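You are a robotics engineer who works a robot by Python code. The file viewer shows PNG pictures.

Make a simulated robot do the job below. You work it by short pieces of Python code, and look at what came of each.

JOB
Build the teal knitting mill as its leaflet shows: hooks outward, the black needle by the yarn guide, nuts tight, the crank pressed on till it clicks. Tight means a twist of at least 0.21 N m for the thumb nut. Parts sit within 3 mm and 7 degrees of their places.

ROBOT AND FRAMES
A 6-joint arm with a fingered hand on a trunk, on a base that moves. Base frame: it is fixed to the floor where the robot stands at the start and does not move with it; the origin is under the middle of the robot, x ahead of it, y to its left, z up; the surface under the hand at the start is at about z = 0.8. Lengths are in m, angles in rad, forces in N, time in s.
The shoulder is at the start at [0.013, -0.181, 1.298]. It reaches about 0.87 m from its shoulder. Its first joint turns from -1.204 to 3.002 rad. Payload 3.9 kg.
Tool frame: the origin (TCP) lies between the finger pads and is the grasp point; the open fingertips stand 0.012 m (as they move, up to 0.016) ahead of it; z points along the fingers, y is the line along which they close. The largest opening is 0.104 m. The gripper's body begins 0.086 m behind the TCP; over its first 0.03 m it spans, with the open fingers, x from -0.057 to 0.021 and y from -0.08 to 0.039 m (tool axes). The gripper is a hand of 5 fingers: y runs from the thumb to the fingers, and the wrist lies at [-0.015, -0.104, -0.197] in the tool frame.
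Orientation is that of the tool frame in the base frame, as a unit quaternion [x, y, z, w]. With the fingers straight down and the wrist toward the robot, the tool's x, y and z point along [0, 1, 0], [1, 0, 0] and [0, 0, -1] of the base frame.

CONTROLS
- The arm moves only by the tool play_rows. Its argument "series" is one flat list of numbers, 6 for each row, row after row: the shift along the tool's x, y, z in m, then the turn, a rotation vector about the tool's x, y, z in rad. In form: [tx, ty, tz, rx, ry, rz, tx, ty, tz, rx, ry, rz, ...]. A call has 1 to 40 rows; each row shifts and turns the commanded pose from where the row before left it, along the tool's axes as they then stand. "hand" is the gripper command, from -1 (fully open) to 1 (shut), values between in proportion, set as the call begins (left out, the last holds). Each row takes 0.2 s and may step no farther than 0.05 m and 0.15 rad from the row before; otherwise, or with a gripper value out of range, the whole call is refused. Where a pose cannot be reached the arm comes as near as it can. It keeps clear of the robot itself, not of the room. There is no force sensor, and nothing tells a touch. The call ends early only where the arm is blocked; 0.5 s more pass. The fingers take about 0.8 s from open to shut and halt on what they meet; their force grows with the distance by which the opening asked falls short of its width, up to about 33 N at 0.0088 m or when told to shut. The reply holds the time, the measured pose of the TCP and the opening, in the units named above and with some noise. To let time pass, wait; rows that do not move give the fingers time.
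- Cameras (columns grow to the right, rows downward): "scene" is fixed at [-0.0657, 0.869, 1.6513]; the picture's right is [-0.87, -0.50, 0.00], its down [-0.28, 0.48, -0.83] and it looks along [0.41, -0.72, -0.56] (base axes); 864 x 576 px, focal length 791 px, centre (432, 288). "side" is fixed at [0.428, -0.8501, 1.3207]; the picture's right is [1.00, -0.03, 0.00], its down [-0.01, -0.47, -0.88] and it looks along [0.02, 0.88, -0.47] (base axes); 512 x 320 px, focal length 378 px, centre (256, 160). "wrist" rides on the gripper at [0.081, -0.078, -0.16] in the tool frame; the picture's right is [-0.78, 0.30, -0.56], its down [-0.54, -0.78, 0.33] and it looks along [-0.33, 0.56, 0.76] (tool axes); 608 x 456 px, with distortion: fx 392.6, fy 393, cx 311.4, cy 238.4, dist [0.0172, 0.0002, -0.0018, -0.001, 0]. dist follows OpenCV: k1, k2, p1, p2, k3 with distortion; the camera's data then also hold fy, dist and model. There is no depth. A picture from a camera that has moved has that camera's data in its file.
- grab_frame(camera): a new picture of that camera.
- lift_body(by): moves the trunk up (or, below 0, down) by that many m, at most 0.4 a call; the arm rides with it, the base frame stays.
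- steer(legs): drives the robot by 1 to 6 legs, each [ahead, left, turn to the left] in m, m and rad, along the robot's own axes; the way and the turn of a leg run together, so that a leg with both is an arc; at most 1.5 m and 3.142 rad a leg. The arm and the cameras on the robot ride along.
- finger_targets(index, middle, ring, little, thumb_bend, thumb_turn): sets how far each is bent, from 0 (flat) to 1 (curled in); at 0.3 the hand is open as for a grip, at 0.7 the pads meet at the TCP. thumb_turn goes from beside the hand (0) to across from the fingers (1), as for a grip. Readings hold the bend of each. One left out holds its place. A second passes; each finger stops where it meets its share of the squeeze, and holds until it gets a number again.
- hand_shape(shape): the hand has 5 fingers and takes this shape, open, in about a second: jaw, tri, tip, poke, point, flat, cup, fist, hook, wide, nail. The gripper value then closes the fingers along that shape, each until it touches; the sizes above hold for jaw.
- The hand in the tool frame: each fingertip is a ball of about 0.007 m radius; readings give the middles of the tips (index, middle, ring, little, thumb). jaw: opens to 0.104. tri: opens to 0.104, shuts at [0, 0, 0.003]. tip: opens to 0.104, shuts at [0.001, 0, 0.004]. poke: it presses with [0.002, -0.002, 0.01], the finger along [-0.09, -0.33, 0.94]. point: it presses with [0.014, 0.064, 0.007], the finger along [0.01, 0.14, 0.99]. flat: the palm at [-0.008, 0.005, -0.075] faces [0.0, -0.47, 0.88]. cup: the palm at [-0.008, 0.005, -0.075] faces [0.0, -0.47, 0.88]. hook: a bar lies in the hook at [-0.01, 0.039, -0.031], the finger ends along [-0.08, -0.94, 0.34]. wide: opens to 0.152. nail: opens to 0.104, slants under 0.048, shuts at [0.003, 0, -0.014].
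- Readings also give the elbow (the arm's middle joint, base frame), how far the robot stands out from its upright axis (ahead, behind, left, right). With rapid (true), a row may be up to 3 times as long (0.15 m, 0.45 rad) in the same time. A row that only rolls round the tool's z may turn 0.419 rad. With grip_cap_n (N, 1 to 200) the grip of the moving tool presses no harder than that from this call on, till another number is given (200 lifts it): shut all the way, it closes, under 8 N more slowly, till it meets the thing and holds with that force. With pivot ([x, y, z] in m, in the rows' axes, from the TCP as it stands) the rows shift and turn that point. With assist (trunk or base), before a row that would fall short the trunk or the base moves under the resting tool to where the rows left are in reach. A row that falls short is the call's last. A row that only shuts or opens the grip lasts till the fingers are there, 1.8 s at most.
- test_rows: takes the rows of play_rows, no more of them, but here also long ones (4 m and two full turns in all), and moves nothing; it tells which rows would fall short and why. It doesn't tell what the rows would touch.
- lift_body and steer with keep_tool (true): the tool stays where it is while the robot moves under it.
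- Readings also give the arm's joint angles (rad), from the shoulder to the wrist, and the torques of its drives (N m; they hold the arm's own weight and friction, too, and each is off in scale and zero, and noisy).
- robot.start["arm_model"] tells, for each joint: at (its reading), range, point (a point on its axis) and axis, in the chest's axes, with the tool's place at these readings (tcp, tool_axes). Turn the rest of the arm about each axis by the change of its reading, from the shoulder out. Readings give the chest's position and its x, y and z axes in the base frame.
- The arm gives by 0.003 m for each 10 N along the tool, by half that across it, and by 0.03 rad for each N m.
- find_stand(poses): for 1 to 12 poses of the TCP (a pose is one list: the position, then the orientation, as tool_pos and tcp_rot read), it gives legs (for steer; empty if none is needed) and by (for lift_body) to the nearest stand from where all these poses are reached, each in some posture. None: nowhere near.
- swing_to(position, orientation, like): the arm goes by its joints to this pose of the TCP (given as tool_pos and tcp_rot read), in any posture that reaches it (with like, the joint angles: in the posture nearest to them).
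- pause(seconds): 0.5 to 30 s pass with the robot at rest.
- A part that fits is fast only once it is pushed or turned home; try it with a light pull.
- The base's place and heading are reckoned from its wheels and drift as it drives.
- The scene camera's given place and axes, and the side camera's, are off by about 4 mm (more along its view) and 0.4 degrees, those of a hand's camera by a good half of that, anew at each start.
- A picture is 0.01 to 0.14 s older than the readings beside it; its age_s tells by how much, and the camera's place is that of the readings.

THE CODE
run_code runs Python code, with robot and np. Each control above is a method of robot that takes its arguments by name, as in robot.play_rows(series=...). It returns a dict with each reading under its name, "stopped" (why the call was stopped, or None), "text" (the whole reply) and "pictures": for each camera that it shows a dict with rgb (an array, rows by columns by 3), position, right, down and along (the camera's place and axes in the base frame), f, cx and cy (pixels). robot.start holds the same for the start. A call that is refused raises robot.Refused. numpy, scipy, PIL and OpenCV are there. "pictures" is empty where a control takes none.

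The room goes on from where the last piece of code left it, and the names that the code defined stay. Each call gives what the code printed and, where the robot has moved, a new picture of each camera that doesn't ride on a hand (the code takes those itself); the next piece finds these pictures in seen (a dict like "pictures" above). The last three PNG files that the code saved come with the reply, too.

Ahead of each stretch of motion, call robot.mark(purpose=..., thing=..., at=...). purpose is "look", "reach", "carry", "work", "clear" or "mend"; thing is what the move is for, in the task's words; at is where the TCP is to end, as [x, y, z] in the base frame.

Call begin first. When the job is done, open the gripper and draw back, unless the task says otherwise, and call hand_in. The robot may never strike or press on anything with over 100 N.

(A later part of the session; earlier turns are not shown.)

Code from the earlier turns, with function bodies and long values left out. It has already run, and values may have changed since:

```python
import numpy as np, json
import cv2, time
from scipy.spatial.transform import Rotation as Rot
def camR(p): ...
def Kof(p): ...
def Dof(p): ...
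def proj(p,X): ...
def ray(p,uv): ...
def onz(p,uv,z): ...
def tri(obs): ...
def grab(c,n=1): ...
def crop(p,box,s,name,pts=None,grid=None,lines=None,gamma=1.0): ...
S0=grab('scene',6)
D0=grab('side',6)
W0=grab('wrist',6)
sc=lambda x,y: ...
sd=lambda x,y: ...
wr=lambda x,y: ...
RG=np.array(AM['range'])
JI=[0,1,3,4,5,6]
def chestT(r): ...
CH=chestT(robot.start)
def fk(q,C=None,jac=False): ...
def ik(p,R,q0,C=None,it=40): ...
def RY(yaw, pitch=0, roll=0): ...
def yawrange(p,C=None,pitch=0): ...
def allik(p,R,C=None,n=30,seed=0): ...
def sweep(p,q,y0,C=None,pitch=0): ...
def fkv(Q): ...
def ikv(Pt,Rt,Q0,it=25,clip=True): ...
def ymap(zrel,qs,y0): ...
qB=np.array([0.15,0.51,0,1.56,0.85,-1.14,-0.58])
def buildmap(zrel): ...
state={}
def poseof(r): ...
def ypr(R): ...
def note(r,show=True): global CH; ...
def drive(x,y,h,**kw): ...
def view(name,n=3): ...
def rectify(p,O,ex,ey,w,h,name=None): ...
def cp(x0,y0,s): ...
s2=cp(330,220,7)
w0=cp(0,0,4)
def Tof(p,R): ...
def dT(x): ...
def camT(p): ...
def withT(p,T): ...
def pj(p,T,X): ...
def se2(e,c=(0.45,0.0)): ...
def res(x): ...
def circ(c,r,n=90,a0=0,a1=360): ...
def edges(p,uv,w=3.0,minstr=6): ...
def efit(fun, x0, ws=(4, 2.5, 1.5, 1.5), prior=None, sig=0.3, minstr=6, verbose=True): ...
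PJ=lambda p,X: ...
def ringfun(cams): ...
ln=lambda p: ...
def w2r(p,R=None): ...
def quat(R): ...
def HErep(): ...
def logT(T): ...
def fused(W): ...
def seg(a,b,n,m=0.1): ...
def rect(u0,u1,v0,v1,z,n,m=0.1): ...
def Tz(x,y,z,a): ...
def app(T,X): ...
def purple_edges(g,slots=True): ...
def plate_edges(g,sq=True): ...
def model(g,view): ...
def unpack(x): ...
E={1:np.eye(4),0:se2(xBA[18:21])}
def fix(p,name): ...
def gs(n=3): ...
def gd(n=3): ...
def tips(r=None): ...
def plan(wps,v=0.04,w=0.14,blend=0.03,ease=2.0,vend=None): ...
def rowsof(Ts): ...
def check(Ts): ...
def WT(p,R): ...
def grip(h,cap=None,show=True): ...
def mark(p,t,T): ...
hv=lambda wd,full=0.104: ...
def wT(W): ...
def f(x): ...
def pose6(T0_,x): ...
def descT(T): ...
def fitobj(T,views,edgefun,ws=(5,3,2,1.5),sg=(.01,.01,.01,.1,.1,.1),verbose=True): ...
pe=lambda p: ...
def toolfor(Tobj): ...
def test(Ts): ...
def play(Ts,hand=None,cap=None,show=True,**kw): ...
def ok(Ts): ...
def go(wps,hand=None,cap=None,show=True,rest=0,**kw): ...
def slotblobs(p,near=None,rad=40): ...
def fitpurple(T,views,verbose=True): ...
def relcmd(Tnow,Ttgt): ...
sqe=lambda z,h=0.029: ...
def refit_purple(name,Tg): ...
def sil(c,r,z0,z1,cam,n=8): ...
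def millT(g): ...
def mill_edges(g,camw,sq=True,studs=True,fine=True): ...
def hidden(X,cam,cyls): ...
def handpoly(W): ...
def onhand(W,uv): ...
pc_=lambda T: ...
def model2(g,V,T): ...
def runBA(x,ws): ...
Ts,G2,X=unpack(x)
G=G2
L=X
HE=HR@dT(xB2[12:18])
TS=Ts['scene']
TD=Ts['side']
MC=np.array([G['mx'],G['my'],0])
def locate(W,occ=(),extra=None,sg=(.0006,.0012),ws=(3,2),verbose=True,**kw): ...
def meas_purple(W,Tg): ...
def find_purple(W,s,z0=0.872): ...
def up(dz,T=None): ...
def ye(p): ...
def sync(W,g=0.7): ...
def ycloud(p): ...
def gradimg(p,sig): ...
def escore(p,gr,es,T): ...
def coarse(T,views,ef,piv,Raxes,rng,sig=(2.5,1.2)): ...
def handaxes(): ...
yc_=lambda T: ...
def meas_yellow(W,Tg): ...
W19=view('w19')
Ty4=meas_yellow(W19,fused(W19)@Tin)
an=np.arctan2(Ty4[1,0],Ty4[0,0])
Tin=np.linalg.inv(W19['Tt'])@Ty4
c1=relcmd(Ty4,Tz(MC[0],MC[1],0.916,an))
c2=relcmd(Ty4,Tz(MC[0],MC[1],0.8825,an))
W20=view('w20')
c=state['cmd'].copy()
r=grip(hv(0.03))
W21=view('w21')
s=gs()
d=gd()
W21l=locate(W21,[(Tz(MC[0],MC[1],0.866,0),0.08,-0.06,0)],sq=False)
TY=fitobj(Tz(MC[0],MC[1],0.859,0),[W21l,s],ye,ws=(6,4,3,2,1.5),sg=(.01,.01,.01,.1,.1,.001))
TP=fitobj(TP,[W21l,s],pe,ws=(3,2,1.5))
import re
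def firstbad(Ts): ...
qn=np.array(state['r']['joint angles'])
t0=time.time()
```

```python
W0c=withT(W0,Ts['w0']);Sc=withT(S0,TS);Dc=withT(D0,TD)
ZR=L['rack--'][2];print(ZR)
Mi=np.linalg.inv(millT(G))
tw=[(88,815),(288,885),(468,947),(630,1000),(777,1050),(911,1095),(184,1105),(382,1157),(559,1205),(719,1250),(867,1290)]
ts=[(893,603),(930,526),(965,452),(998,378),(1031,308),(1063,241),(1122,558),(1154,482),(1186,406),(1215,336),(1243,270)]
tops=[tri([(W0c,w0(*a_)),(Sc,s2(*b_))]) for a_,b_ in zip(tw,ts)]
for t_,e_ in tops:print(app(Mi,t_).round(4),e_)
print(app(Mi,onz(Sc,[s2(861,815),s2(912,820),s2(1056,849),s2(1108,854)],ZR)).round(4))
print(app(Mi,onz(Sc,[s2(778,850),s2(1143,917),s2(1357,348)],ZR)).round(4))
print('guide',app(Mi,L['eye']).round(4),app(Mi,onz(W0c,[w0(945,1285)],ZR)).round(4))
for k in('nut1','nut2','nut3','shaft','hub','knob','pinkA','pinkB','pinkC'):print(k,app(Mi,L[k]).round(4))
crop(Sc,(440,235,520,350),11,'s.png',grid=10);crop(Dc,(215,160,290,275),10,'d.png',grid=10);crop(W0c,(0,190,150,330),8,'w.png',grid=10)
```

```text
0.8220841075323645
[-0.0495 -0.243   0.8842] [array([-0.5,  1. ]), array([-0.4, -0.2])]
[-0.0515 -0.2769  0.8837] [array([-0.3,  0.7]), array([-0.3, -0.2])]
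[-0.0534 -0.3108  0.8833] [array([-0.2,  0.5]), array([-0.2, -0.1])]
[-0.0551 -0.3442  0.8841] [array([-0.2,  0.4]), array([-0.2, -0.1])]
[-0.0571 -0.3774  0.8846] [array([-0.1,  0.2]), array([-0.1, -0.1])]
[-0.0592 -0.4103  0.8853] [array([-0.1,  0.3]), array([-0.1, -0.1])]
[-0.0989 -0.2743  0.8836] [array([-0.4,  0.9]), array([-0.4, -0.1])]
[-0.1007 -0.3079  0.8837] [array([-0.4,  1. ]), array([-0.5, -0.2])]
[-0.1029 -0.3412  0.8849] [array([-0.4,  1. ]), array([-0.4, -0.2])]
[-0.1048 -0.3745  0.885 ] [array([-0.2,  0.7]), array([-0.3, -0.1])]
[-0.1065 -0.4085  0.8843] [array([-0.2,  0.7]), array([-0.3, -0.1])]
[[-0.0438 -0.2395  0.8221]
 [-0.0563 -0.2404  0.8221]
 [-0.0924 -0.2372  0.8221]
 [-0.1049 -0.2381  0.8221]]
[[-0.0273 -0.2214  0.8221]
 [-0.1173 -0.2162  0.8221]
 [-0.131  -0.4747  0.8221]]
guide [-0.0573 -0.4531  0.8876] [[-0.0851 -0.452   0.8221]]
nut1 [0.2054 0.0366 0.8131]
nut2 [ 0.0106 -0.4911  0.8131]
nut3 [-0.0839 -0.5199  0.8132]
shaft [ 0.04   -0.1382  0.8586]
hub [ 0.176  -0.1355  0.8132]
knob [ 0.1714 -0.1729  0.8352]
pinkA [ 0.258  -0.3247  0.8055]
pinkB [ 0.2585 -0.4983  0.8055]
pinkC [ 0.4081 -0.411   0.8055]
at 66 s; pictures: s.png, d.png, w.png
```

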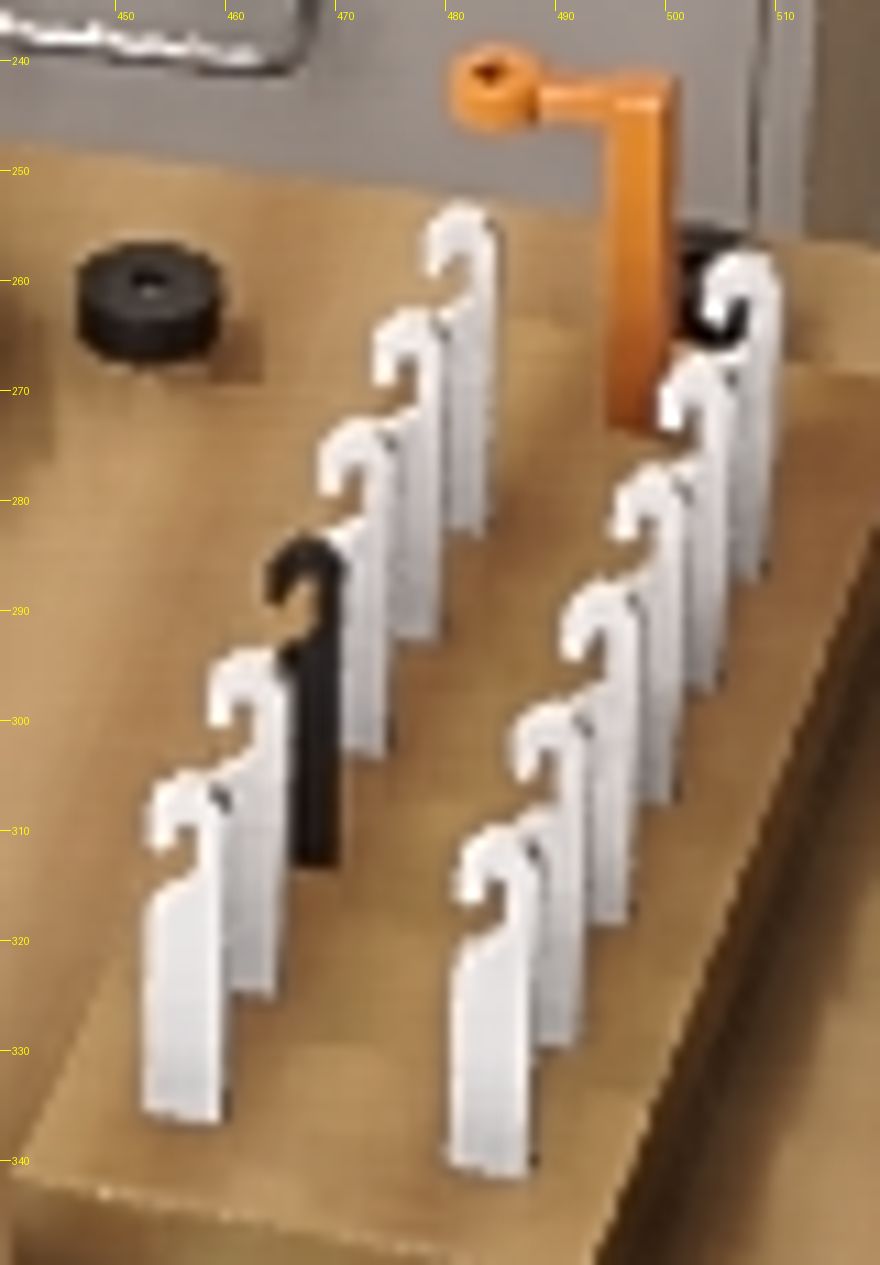

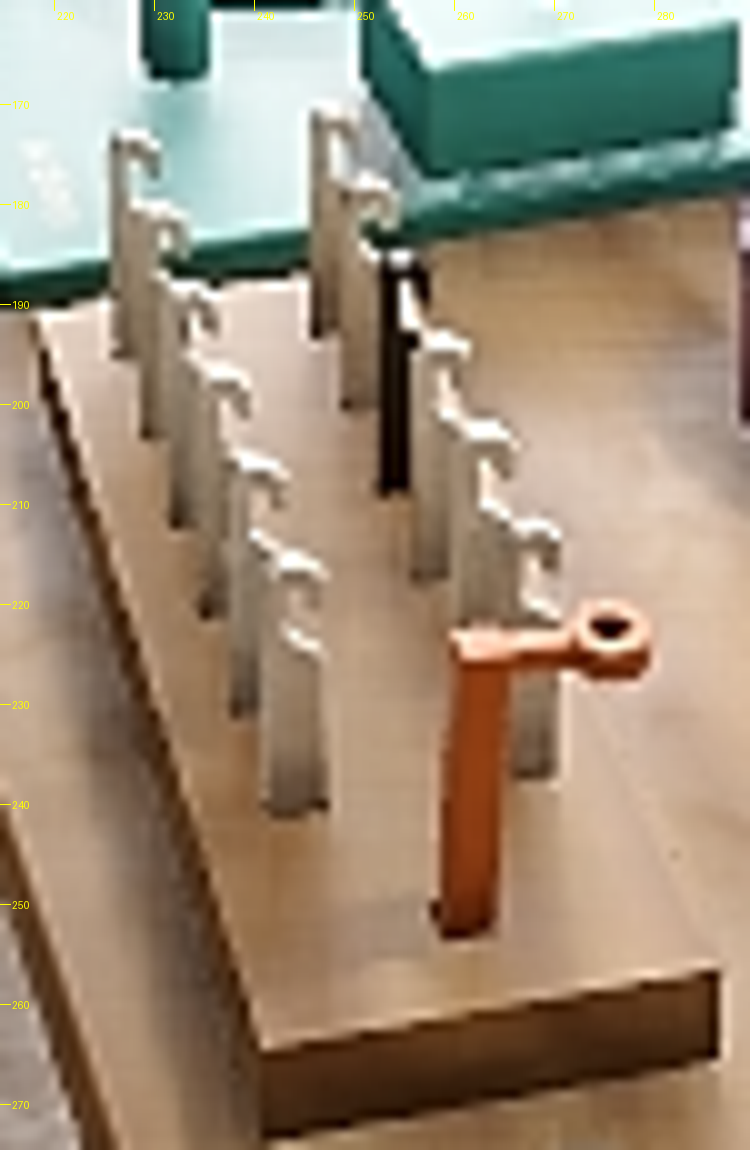

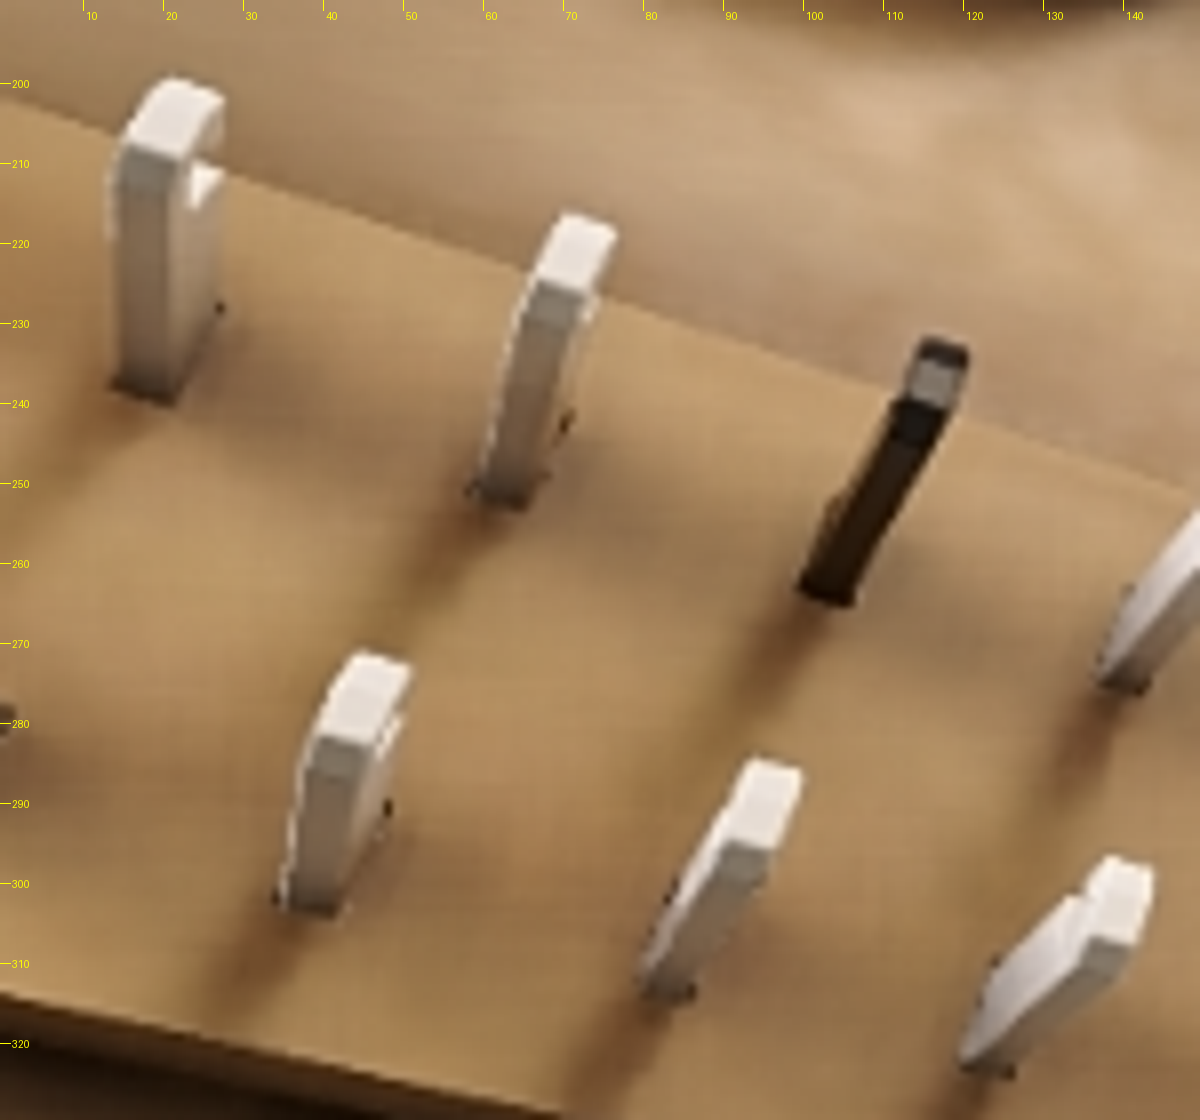

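```python
M=millT(G);RYAW=np.degrees(G['mpsi'])-3.3;MYAW=np.degrees(G['mpsi'])
Rr=Tz(0,0,0,np.radians(-3.3))
NP={}
for row in(0,1):
    for k in range(6): NP[(row,k)]=app(M,np.array([-0.0500,-0.2430,0])+app(Rr,[-0.048*row,-0.0336*k,0]))
rb=state['r']['robot x, y, heading'];CHrel=np.linalg.inv(Tz(rb[0],rb[1],0,rb[2]))@CH
def q2min(q1): return np.interp(q1,[-0.6,-0.3,-0.1,0.1,0.3,0.5,0.7,0.9,1.1],[0.08,0.06,0.02,-0.06,-0.15,-0.22,-0.27,-0.33,-0.37])
def margins(Tw,base,dz=0):
    """Tw: n x4x4 world tool poses; base: n x 3; returns smallest joint margin (neg if unreachable)"""
    n=len(Tw);B=np.tile(np.eye(4),(n,1,1));c,s_=np.cos(base[:,2]),np.sin(base[:,2]);B[:,0,0]=c;B[:,0,1]=-s_;B[:,1,0]=s_;B[:,1,1]=c;B[:,:2,3]=base[:,:2];B[:,2,3]=dz
    T=np.linalg.inv(B@CHrel)@Tw;p=T[:,:3,3];R=T[:,:3,:3]
    az=np.degrees(np.arctan2(p[:,1]+0.177,p[:,0]-0.04));y0=az*1.1+15;yaw=np.degrees(np.arctan2(R[:,1,1],R[:,0,1]));dy=(yaw-y0+180)%360-180
    Q=np.tile(qB,(n,1));Q[:,1]=np.clip(-np.radians(az)*0.9,0,1.5)
    for f in(0,0.34,0.67,1):
        Rt=Rot.from_euler('z',(-(1-f)*dy)[:,None],degrees=True).as_matrix()@R
        Q,e=ikv(p,Rt,Q,14 if f in(0,1) else 5,clip=False)
    m=np.minimum(Q-RG[:,0],RG[:,1]-Q);m[:,3]=np.minimum(m[:,3],(Q[:,3]-0.35)*0.6);m=np.minimum(m[:,JI].min(1),Q[:,1]-q2min(Q[:,0]));m=np.minimum(m,-Q[:,5]-0.3)
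    return np.where(e<2e-3,m,-0.3-e*5),Q
def standw(u,v,h): 
    p=app(M,[u,v,0]);return np.array([p[0],p[1],np.radians(MYAW+h)])
rbm=app(Mi,[rb[0],rb[1],0]);print('now',rbm,np.degrees(rb[2])-MYAW,'table edge u',app(Mi,[0.413,-0.414,0]))
def slotp(k,z): return app(M,[0.052*np.cos(np.radians(30*k)),0.052*np.sin(np.radians(30*k)),z])
rolls=(-20,-10,0,10,20);poses=[];keys=[]
for sg_ in(-90,90):
    for ro in rolls:
        for k in range(12):
            for z in(0.90,0.96):poses.append(Tof(slotp(k,z),RY(MYAW+30*k+sg_,0,ro)));keys.append(('p',sg_,ro,k))
        for nk in[(0,0),(0,2),(0,5),(1,0),(1,2),(1,5)]:
            for z in(0.857,0.93):poses.append(Tof(NP[nk]+[0,0,z],RY(RYAW+sg_,0,ro)));keys.append(('n',sg_,ro,nk))
poses=np.array(poses);t0=time.time();RES=[]
for dz in(0.05,0,-0.07):
  for u in(-0.43,-0.47):
    for v in(0.10,0.16,0.22,0.28):
      for h in(-5,10,25):
        m,_=margins(poses,np.tile(standw(u,v,h),(len(poses),1)),dz);D={}
        for k_,mm in zip(keys,m):D[k_]=min(D.get(k_,9),mm)
        best=[max((min(D[('p',s_,ro,k)],max(D[('n',s_,ro,(0,0))],D[('n',s_,ro,(1,0))]) if k!=6 else D[('n',s_,ro,(0,2))])-abs(ro)*0.002,s_,ro) for s_ in(-90,90) for ro in rolls) for k in range(12)]
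        far=max(D[('n',-90,ro,(0,5))] for ro in rolls)
        RES.append((sum(min(b[0],0.1) for b in best)+min(far,0.1),dz,u,v,h,[(round(float(b[0]),2),b[1],b[2]) for b in best],round(float(far),2)))
RES.sort(key=lambda x:-x[0]);print(time.time()-t0)
for x in RES[:8]:print(x)
```

```text
now [-0.46084393  0.04667715  0.        ] 13.964002095132527 table edge u [-0.15580675 -0.56124537  0.        ]
11.339434385299683
(np.float64(0.8209993950287466), 0.05, -0.47, 0.28, -5, [(0.27, 90, -20), (-0.03, 90, -20), (-0.03, -90, 20), (0.16, -90, 20), (0.36, -90, 20), (0.29, -90, 0), (0.17, -90, -10), (-0.03, -90, -20), (0.02, 90, -10), (0.19, 90, -10), (0.24, 90, -10), (0.35, 90, -20)], 0.17)
(np.float64(0.8154817423461497), -0.07, -0.47, 0.28, -5, [(0.07, 90, -20), (-0.06, -90, 0), (0.01, -90, 20), (0.21, -90, 20), (0.18, -90, 20), (0.08, -90, 0), (0.12, -90, -20), (-0.05, 90, -10), (0.07, 90, -10), (0.18, 90, -10), (0.28, 90, -20), (0.26, 90, -20)], 0.55)
(np.float64(0.8070284490221581), 0, -0.43, 0.28, -5, [(0.2, 90, -20), (-0.13, -90, 0), (-0.07, -90, 20), (0.19, -90, 20), (0.36, -90, 20), (0.18, -90, 0), (0.21, -90, -10), (0.01, -90, -20), (0.11, 90, 0), (0.21, 90, -10), (0.37, 90, -10), (0.43, 90, -20)], 0.53)
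(np.float64(0.7869960494630656), 0, -0.47, 0.28, -5, [(0.18, 90, -20), (-0.07, -90, 0), (-0.02, -90, 20), (0.2, -90, 20), (0.3, -90, 20), (0.21, -90, 0), (0.11, -90, -10), (-0.05, 90, 0), (0.03, 90, 0), (0.22, 90, -10), (0.27, 90, -20), (0.41, 90, -20)], 0.42)
(np.float64(0.7633836429965013), 0.05, -0.43, 0.28, -5, [(0.27, 90, -20), (-0.06, 90, -20), (-0.08, -90, 20), (0.15, -90, 20), (0.36, -90, 20), (0.31, -90, 0), (0.25, -90, -10), (0.03, -90, -20), (-0.03, 90, -10), (0.17, 90, -10), (0.22, 90, -20), (0.31, 90, -20)], 0.41)
(np.float64(0.7181128162769954), -0.07, -0.47, 0.22, 10, [(0.04, 90, 0), (0.05, -90, 0), (-0.01, -90, 0), (0.05, -90, 0), (0.05, -90, 0), (0.05, -90, 0), (0.2, -90, -10), (-0.05, 90, 10), (0.04, 90, 10), (0.19, 90, 0), (0.36, 90, 0), (0.43, 90, 0)], 0.17)
(np.float64(0.6306513309842399), -0.07, -0.43, 0.28, -5, [(0.1, 90, -20), (-0.13, -90, 0), (-0.04, -90, 20), (0.2, -90, 20), (0.23, -90, 20), (0.11, -90, 10), (0.05, -90, -10), (-0.08, 90, 0), (0.03, 90, -10), (0.16, 90, -10), (0.28, 90, -10), (0.3, 90, -20)], 0.65)
(np.float64(0.3792373175740438), 0.05, -0.47, 0.22, -5, [(0.24, 90, -20), (-0.03, 90, -20), (-0.24, -90, 20), (-0.04, -90, 20), (0.17, -90, 20), (0.19, -90, 0), (0.13, -90, -20), (-0.06, -90, -20), (-0.04, 90, 10), (0.12, 90, 0), (0.18, 90, -10), (0.3, 90, -10)], 0.46)
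at 66 s; pictures: none, as the robot has not moved
```

```python
def jobposes(sg_,nks,slots,pit,ro):
    o=[];ky=[]
    for k in slots:
        for z in(0.905,0.985):o.append(Tof(slotp(k,z),RY(MYAW+30*k+sg_,pit,ro)));ky.append(k)
    for nk in nks:
        for z in(0.875,0.955):o.append(Tof(NP[nk]+[0,0,z],RY(RYAW+sg_,pit,ro)));ky.append(nk)
    return np.array(o),ky
def search(sg_,nks,slots,pit,rolls,dzs,us,vs,hs,top=6):
    C=np.array([(dz,u,v,h) for dz in dzs for u in us for v in vs for h in hs]);out=[]
    for ro in rolls:
        P_,ky=jobposes(sg_,nks,slots,pit,ro);n=len(P_)
        m,_=margins(np.tile(P_,(len(C),1,1)),np.repeat([standw(*c[1:]) for c in C],n,0),np.repeat(C[:,0],n));m=m.reshape(len(C),n)
        for c,mm in zip(C,m):out.append((round(mm.min(),2),ro,c.tolist(),dict(zip(ky[::2],mm.reshape(-1,2).min(1).round(2).tolist()))))
    out.sort(key=lambda x:-x[0])
    for o in out[:top]:print(o)
    return out
t0=time.time()
o1=search(-90,[(0,2),(0,5),(1,3),(1,5)],range(0,7),-10,(0,10),(0.055,0,-0.06),(-0.44,-0.48,-0.52),(0.22,0.27,0.32,0.37),(-5,5,15,25))
o2=search(90,[(0,0),(0,1),(1,0),(1,2)],range(7,12),-10,(0,-10),(0.055,0,-0.06),(-0.44,-0.48,-0.52),(0.12,0.17,0.22,0.27),(-15,-5,5,15))
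print(time.time()-t0)
```

```text
(np.float64(0.06), 0, [-0.06, -0.52, 0.32, 5.0], {0: 0.1, 1: 0.2, 2: 0.21, 3: 0.36, 4: 0.35, 5: 0.58, 6: 0.15, (0, 2): 0.31, (0, 5): 0.06, (1, 3): 0.33, (1, 5): 0.4})
(np.float64(0.05), 0, [-0.06, -0.44, 0.37, -5.0], {0: 0.14, 1: 0.07, 2: 0.1, 3: 0.23, 4: 0.27, 5: 0.53, 6: 0.05, (0, 2): 0.39, (0, 5): 0.14, (1, 3): 0.41, (1, 5): 0.23})
(np.float64(0.05), 10, [0.055, -0.52, 0.27, 5.0], {0: 0.14, 1: 0.06, 2: 0.06, 3: 0.23, 4: 0.5, 5: 0.56, 6: 0.05, (0, 2): 0.45, (0, 5): 0.21, (1, 3): 0.54, (1, 5): 0.4})
(np.float64(0.04), 0, [-0.06, -0.52, 0.27, 5.0], {0: 0.08, 1: 0.08, 2: 0.04, 3: 0.2, 4: 0.3, 5: 0.48, 6: 0.18, (0, 2): 0.19, (0, 5): 0.37, (1, 3): 0.19, (1, 5): 0.37})
(np.float64(0.02), 0, [0.0, -0.52, 0.27, 5.0], {0: 0.17, 1: 0.07, 2: 0.02, 3: 0.15, 4: 0.37, 5: 0.54, 6: 0.22, (0, 2): 0.32, (0, 5): 0.24, (1, 3): 0.31, (1, 5): 0.16})
(np.float64(0.01), 10, [0.0, -0.52, 0.27, 5.0], {0: 0.14, 1: 0.06, 2: 0.07, 3: 0.28, 4: 0.45, 5: 0.53, 6: 0.01, (0, 2): 0.41, (0, 5): 0.37, (1, 3): 0.46, (1, 5): 0.31})
(np.float64(-0.37), -10, [0.0, -0.52, 0.17, -5.0], {7: -0.37, 8: -0.34, 9: -0.13, 10: 0.13, 11: 0.3, (0, 0): 0.16, (0, 1): 0.11, (1, 0): 0.25, (1, 2): 0.14})
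(np.float64(-0.37), -10, [-0.06, -0.52, 0.17, -5.0], {7: -0.37, 8: -0.33, 9: -0.13, 10: 0.15, 11: 0.28, (0, 0): 0.1, (0, 1): 0.06, (1, 0): 0.22, (1, 2): 0.09})
(np.float64(-0.43), 0, [-0.06, -0.52, 0.17, -5.0], {7: -0.43, 8: -0.3, 9: -0.0, 10: 0.27, 11: 0.22, (0, 0): -0.08, (0, 1): -0.35, (1, 0): -0.02, (1, 2): -0.12})
(np.float64(-0.47), -10, [0.055, -0.48, 0.17, -5.0], {7: -0.47, 8: -0.44, 9: -0.21, 10: 0.07, 11: 0.27, (0, 0): 0.26, (0, 1): 0.17, (1, 0): 0.38, (1, 2): 0.25})
(np.float64(-0.47), -10, [0.055, -0.52, 0.12, -5.0], {7: -0.46, 8: -0.47, 9: -0.31, 10: -0.03, 11: 0.17, (0, 0): 0.26, (0, 1): 0.2, (1, 0): 0.33, (1, 2): 0.26})
(np.float64(-0.5), -10, [0.0, -0.52, 0.12, -5.0], {7: -0.49, 8: -0.5, 9: -0.31, 10: -0.03, 11: 0.17, (0, 0): 0.2, (0, 1): 0.18, (1, 0): 0.31, (1, 2): 0.24})
3.8143227100372314
at 66 s; pictures: none, as the robot has not moved
```

```python
pw=app(M,[0.03,-0.24,0.965])
mark('clear','yellow ring',pw)
c=up(0.05)
r=go([c,WT(pw,RY(35,-10))],v=[0.025,0.04])
r=note(robot.hand_shape(shape='tip'));print(r['bend'],r['fingertips'])
mark('reach','black needle',pw)
st=standw(-0.52,0.295,5);print(st)
r=drive(*st,keep_tool=True);state['stand']=2;E[2]=np.eye(4);print(r['text'])
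state['cmd']=Tof(*poseof(r))
r=grip(hv(0.016));
W22=view('w22');s=gs();d=gd()
crop(W22,(0,0,608,456),2,'w.png',pts=pj(W22,HE,r['fingertips']));u_,v_=PJ(s,tips()[:1])[0];crop(s,(u_-45,v_-85,u_+65,v_+25),9,'s.png',pts=PJ(s,tips()))
u_,v_=PJ(d,tips()[:1])[0];crop(d,(u_-45,v_-65,u_+35,v_+15),11,'d.png',pts=PJ(d,tips()))
```

```text
Traceback (most recent call last):
  File "code53", line 5, in <module>
    r=go([c,WT(pw,RY(35,-10))],v=[0.025,0.04])
  File "code29", line 18, in go
    if bad: raise Exception('unreachable: '+bad)
            ^^^^^^^^^^^^^^^^^^^^^^^^^^^^^^^^^^^^
Exception: unreachable: row 9, 10, 11, 12 (row 9: the arm can't take that pose from this posture; short by 0.006 m and 0.035 rad; the last pose is in reach with the trunk moved by 0.05 m; with assist the robot looks for a place from which the rows are in reach)
at 66 s; pictures: scene, side
```

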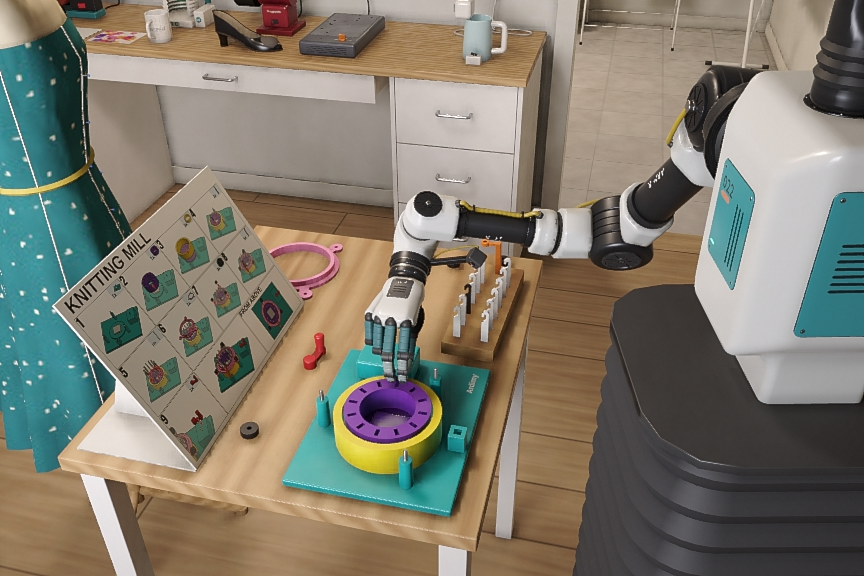

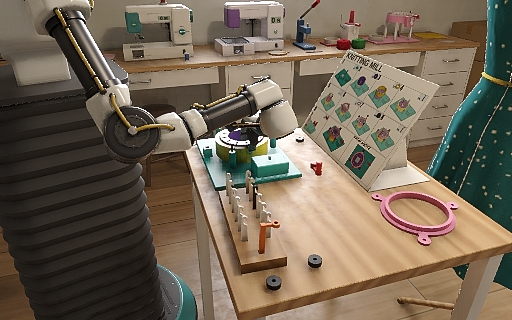

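```python
st=standw(-0.52,0.295,5);b0=np.array(state['r']['robot x, y, heading']);out=[]
for u in(0.0,0.04,0.08):
    for v in(-0.14,-0.18,-0.22):
        for yw in(20,35,50):
            for z in(0.93,0.95):
                m,_=margins(np.tile(Tof(app(M,[u,v,z]),RY(yw,-10)),(6,1,1)),b0+np.linspace(0,1,6)[:,None]*(st-b0));out.append((m.min().round(2),u,v,yw,z))
out.sort(reverse=True);print(out[:12])
```

```text
[(np.float64(0.48), 0.08, -0.14, 35, 0.93), (np.float64(0.48), 0.08, -0.18, 20, 0.93), (np.float64(0.48), 0.08, -0.22, 20, 0.93), (np.float64(0.47), 0.08, -0.18, 35, 0.93), (np.float64(0.47), 0.08, -0.22, 20, 0.95), (np.float64(0.46), 0.08, -0.14, 50, 0.95), (np.float64(0.46), 0.08, -0.18, 35, 0.95), (np.float64(0.45), 0.08, -0.14, 35, 0.95), (np.float64(0.45), 0.08, -0.18, 20, 0.95), (np.float64(0.43), 0.08, -0.14, 50, 0.93), (np.float64(0.42), 0.04, -0.18, 50, 0.93), (np.float64(0.39), 0.04, -0.14, 50, 0.93)]
at 66 s; pictures: none, as the robot has not moved
```

```python
pw=app(M,[0.07,-0.21,0.95])
mark('clear','yellow ring',pw)
c=up(0.05)
r=go([c,WT(pw,RY(20,-10))],v=[0.025,0.04])
r=note(robot.hand_shape(shape='tip'));print(r['bend'],r['fingertips'])
mark('reach','black needle',pw)
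r=drive(*st,keep_tool=True);state['stand']=2;E[2]=np.eye(4);print(r['text'])
state['cmd']=Tof(*poseof(r))
r=grip(hv(0.016));
W22=view('w22');s=gs();d=gd()
crop(W22,(0,0,608,456),2,'w.png',pts=pj(W22,HE,r['fingertips']));u_,v_=PJ(s,tips()[:1])[0];crop(s,(u_-45,v_-85,u_+65,v_+25),9,'s.png',pts=PJ(s,tips()))
u_,v_=PJ(d,tips()[:1])[0];crop(d,(u_-55,v_-65,u_+25,v_+15),11,'d.png',pts=PJ(d,tips()))
```

```text
t 69.7 stop None p [ 0.5354 -0.0145  0.9499] ypr [ 20.3  -10.03  -0.15] w 0.0306 q [-0.091, 0.674, 0.0, 2.089, 0.314, -1.15, 0.518]
  err(tool axes) mm [-0.6  1.2  0.3] deg [-0.04 -0.1  -0.3 ]
t 70.6 stop None p [ 0.5354 -0.0144  0.9499] ypr [ 20.3  -10.03  -0.15] w 0.0987 q [-0.091, 0.674, 0.0, 2.089, 0.314, -1.15, 0.518]
[0.3, 0.92, 0.95, 0.96, 0.34, 0.99] [[0.0006, 0.059, 0.0017], [-0.0096, -0.0038, -0.0445], [-0.0252, -0.0072, -0.0556], [-0.0361, -0.0085, -0.0618], [0.0007, -0.058, 0.0018]]
t 76.3 stop None p [ 0.5345 -0.0133  0.9491] ypr [20.19 -9.58  0.11] w 0.1019 q [0.401, 0.822, 0.0, 1.297, 0.93, -0.969, -0.229]
[-0.1705, 0.3119, 0.364]
time: 76.3
tool_pos: [0.5345, -0.0133, 0.9491]
tcp_rot: [0.57, 0.817, 0.069, 0.047]
gripper_width: 0.1019
shape: tip
bend: [0.31, 0.93, 0.95, 0.96, 0.3, 0.97]
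fingertips: [[-0.0003, 0.0565, 0.0025], [-0.0084, -0.0034, -0.0468], [-0.0252, -0.0072, -0.0556], [-0.0361, -0.0085, -0.0618], [-0.0003, -0.0598, 0.0019]]
joint angles: [0.401, 0.822, 0.0, 1.297, 0.93, -0.969, -0.229]
joint torques: [13.2, 12.9, -0.36, 5.06, -0.73, 0.62, 0.14]
elbow: [0.0956, -0.0357, 1.0977]
trunk travel left (down, up): [-0.4, 0.057]
robot x, y, heading: [-0.1705, 0.3119, 0.364]
stands out: [0.611, 0.322, 0.284, 0.618]
chest position: [-0.1944, 0.2986, 1.2968]
chest axes: [[0.9346, 0.3555, -0.0106], [-0.3555, 0.9347, 0.0041], [0.0113, 0.0, 0.9999]]
t 79.5 stop None p [ 0.5328 -0.0125  0.9492] ypr [20.19 -9.58  0.11] w 0.0159 q [0.391, 0.827, 0.0, 1.311, 0.932, -0.969, -0.218]
  err(tool axes) mm [ 1.3 -1.3 -0.3] deg [0. 0. 0.]
  bend [0.63, 0.93, 0.95, 0.96, 0.63, 1.0] tips [[0.0, 0.0154, 0.0042], [-0.0096, -0.0027, -0.0468], [-0.0252, -0.0072, -0.0556], [-0.0361, -0.0085, -0.0618], [-0.0004, -0.0158, 0.0024]]
at 79 s; pictures: scene, side, w.png, s.png, d.png
```

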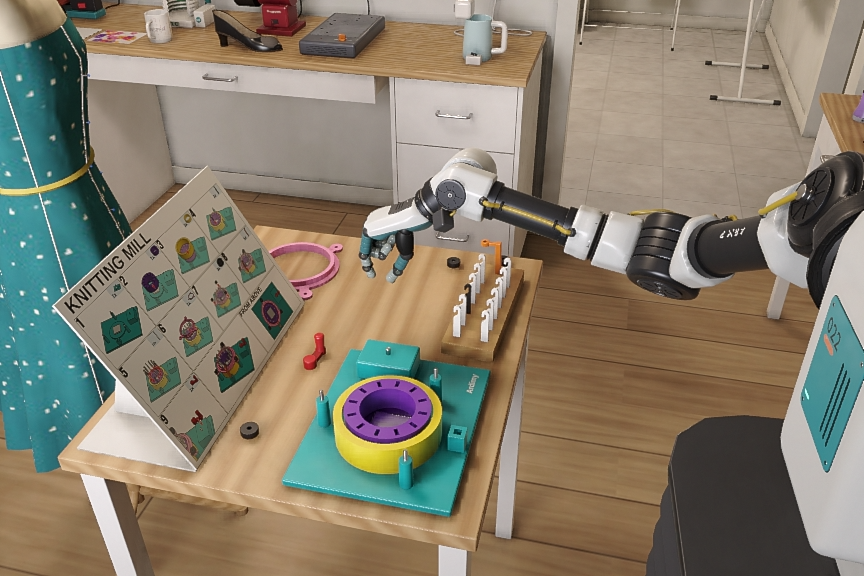

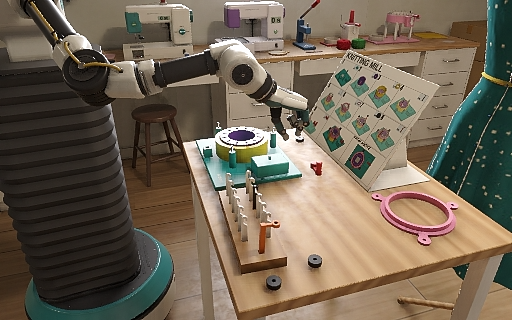

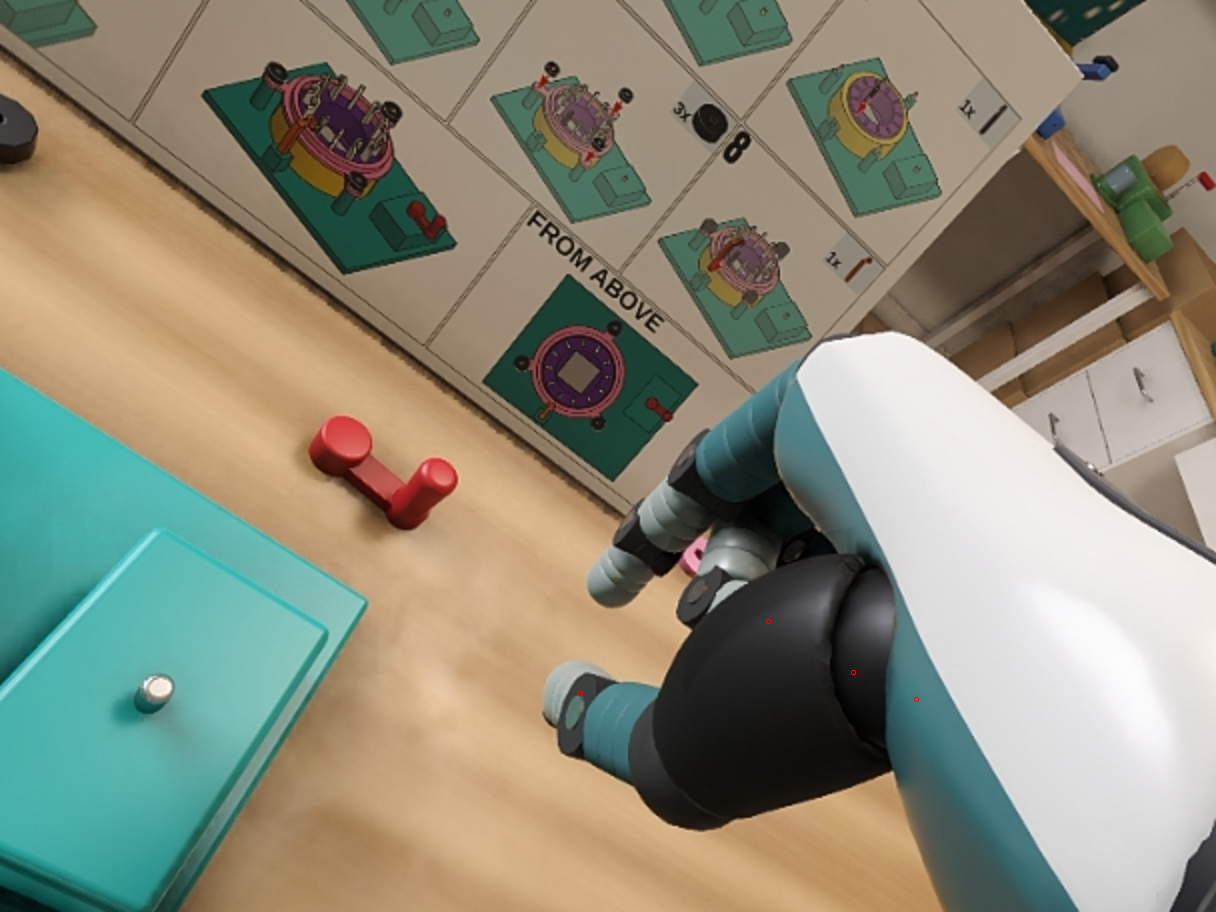

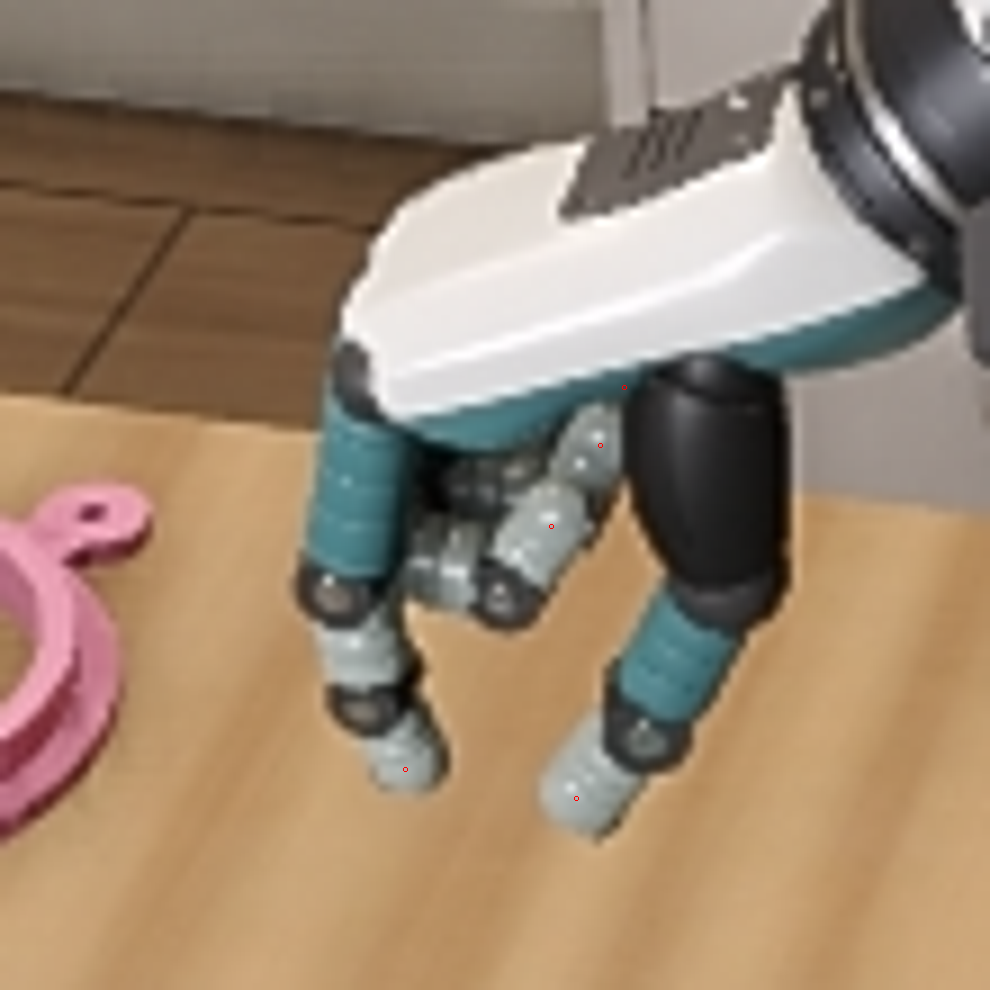

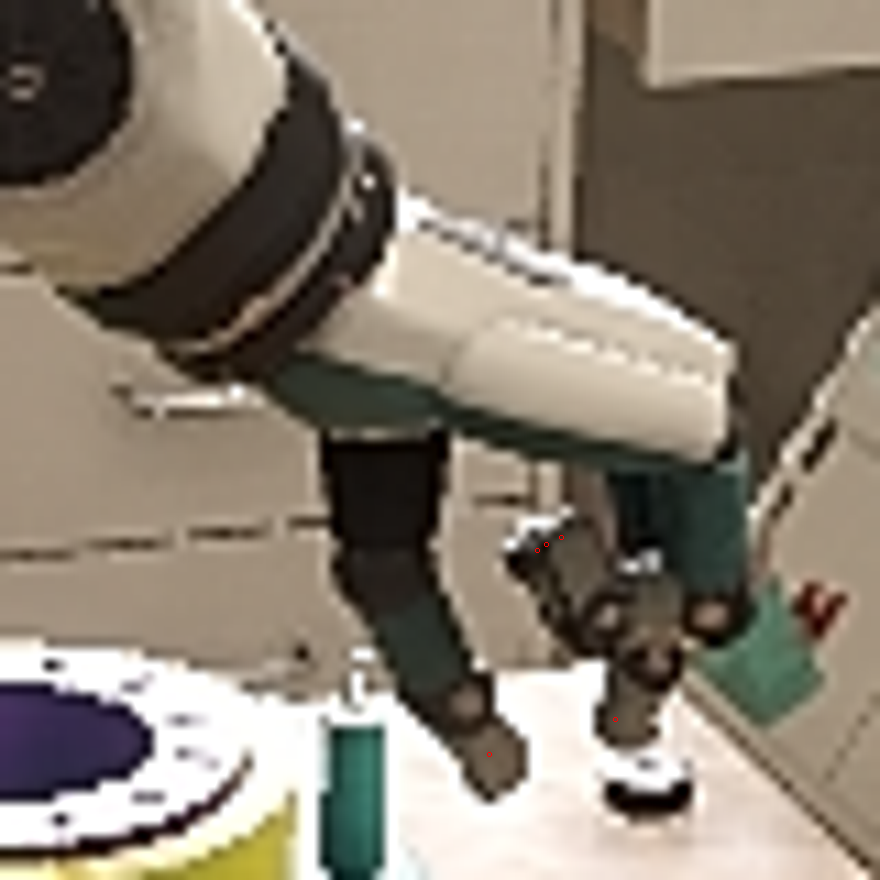

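```python
u_,v_=PJ(s,tips()[:1])[0];cs=cp(round(u_-45),round(v_-85),9)
Tt=Tof(*poseof(state['r']));sT=withT(s,np.linalg.inv(Tt)@camT(s))
def onx(p,uv,x):
    d_=ray(p,uv);o=np.array(p['position']);return o+d_*((x-o[0])/d_[:,0])[:,None]
print('idx DIP,PIP,MCP, thumb IP, mid DIP',onx(sT,[cs(364,706),cs(335,594),cs(355,375),cs(645,740)],0.008).round(4),onx(sT,[cs(507,598)],-0.002).round(4))
print('tips',onx(sT,[cs(405,762),cs(580,792)],0.0).round(4),state['r']['fingertips'])
Wt=withT(W22,HE);print('wrist',onx(Wt,[wr(629,530),wr(683,465),wr(574,710),wr(697,598)],0.008).round(4))
# odometry: gearbox corner, shaft, crank
W22c=withT(W22,wT(W22))
for k,uv in dict(shaft=(157,689),hub=(347,440),knob=(438,476)).items(): print(k,((onz(W22c,[wr(*uv)],L[k][2])[0]-L[k])*1000).round(1))
crop(W22,(250,250,380,400),8,'w.png',pts=pj(W22,HE,state['r']['fingertips']),lines=[pj(W22,HE,np.array(f_)+0.007*np.c_[np.cos(np.linspace(0,6.3,30)),np.sin(np.linspace(0,6.3,30)),np.zeros(30)]@HE[:3,:3].T) for f_ in np.array(state['r']['fingertips'])[[0,4]]])
```

```text
idx DIP,PIP,MCP, thumb IP, mid DIP [[ 0.008   0.0231 -0.0127]
 [ 0.008   0.0309 -0.0346]
 [ 0.008   0.0324 -0.0796]
 [ 0.008  -0.0271 -0.0191]] [[-0.002   0.0022 -0.0351]]
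tips [[ 0.      0.0157  0.0027]
 [ 0.     -0.0162  0.0006]] [[0.0, 0.0154, 0.0042], [-0.0096, -0.0027, -0.0468], [-0.0252, -0.0072, -0.0556], [-0.0361, -0.0085, -0.0618], [-0.0004, -0.0158, 0.0024]]
wrist [[ 0.008   0.0213 -0.0096]
 [ 0.008   0.0349 -0.0252]
 [ 0.008  -0.0258 -0.0141]
 [ 0.008  -0.0073 -0.0469]]
shaft [-2.9  2.8  0. ]
hub [-3.1  2.5  0. ]
knob [-3.6  2.8  0. ]
at 79 s; pictures: w.png
```

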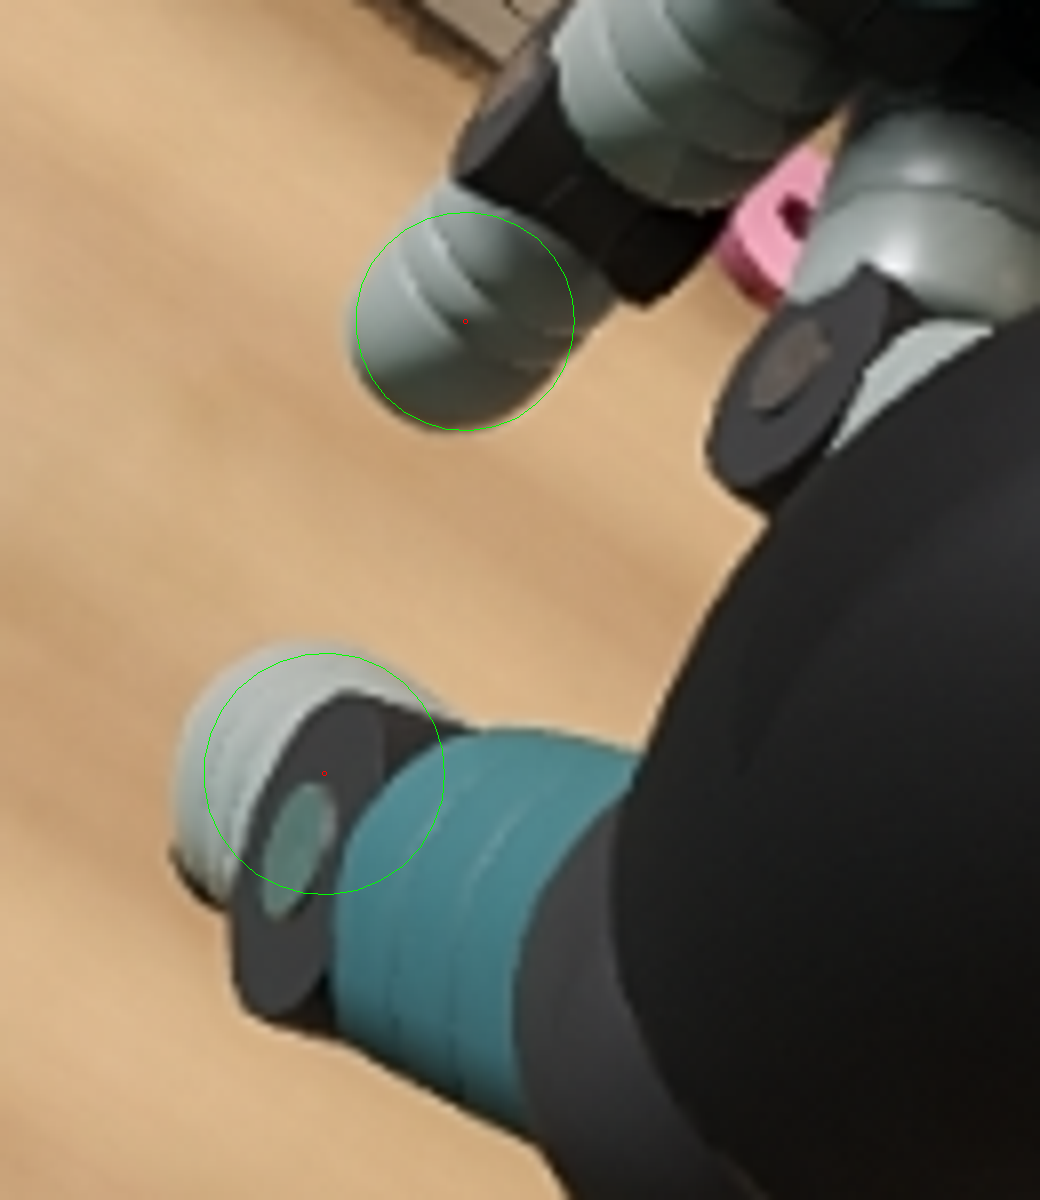

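```python
E[2]=se2([0.0032,-0.0027,0])
ZN=0.8843
Rg=RY(RYAW-90,-3);ph=NP[(0,2)]+[0,0,0.925]
mark('reach','black needle',ph)
r=go([WT(ph+[0.02,0.02,0.02],RY(RYAW-75,-4)),WT(ph,Rg)],v=[0.03,0.02],hand=hv(0.012),rest=1);print(r['fingertips'])
W23=view('w23');s=gs();d=gd();W23c=withT(W23,wT(W23))
allN=[NP[k]+[0,0,ZN] for k in NP]
crop(W23c,(0,0,608,456),2.2,'w.png',pts=PJ(W23c,allN),grid=50)
crop(W23c,(130,230,330,440),6,'w2.png',pts=PJ(W23c,allN),grid=10)
```

```text
t 83.1 stop None p [ 0.4366 -0.1409  0.9253] ypr [-77.6   -2.8    0.27] w 0.0098 q [0.361, 0.707, 0.0, 1.257, -0.038, -1.613, 1.461]
  err(tool axes) mm [-2.2 -1.4 -0.4] deg [0.2  0.26 0.19]
[[0.0013, 0.0137, 0.0046], [-0.008, -0.0033, -0.047], [-0.0252, -0.0072, -0.0556], [-0.0358, -0.0078, -0.0612], [0.0002, -0.014, 0.0026]]
at 83 s; pictures: scene, side, w.png, w2.png
```

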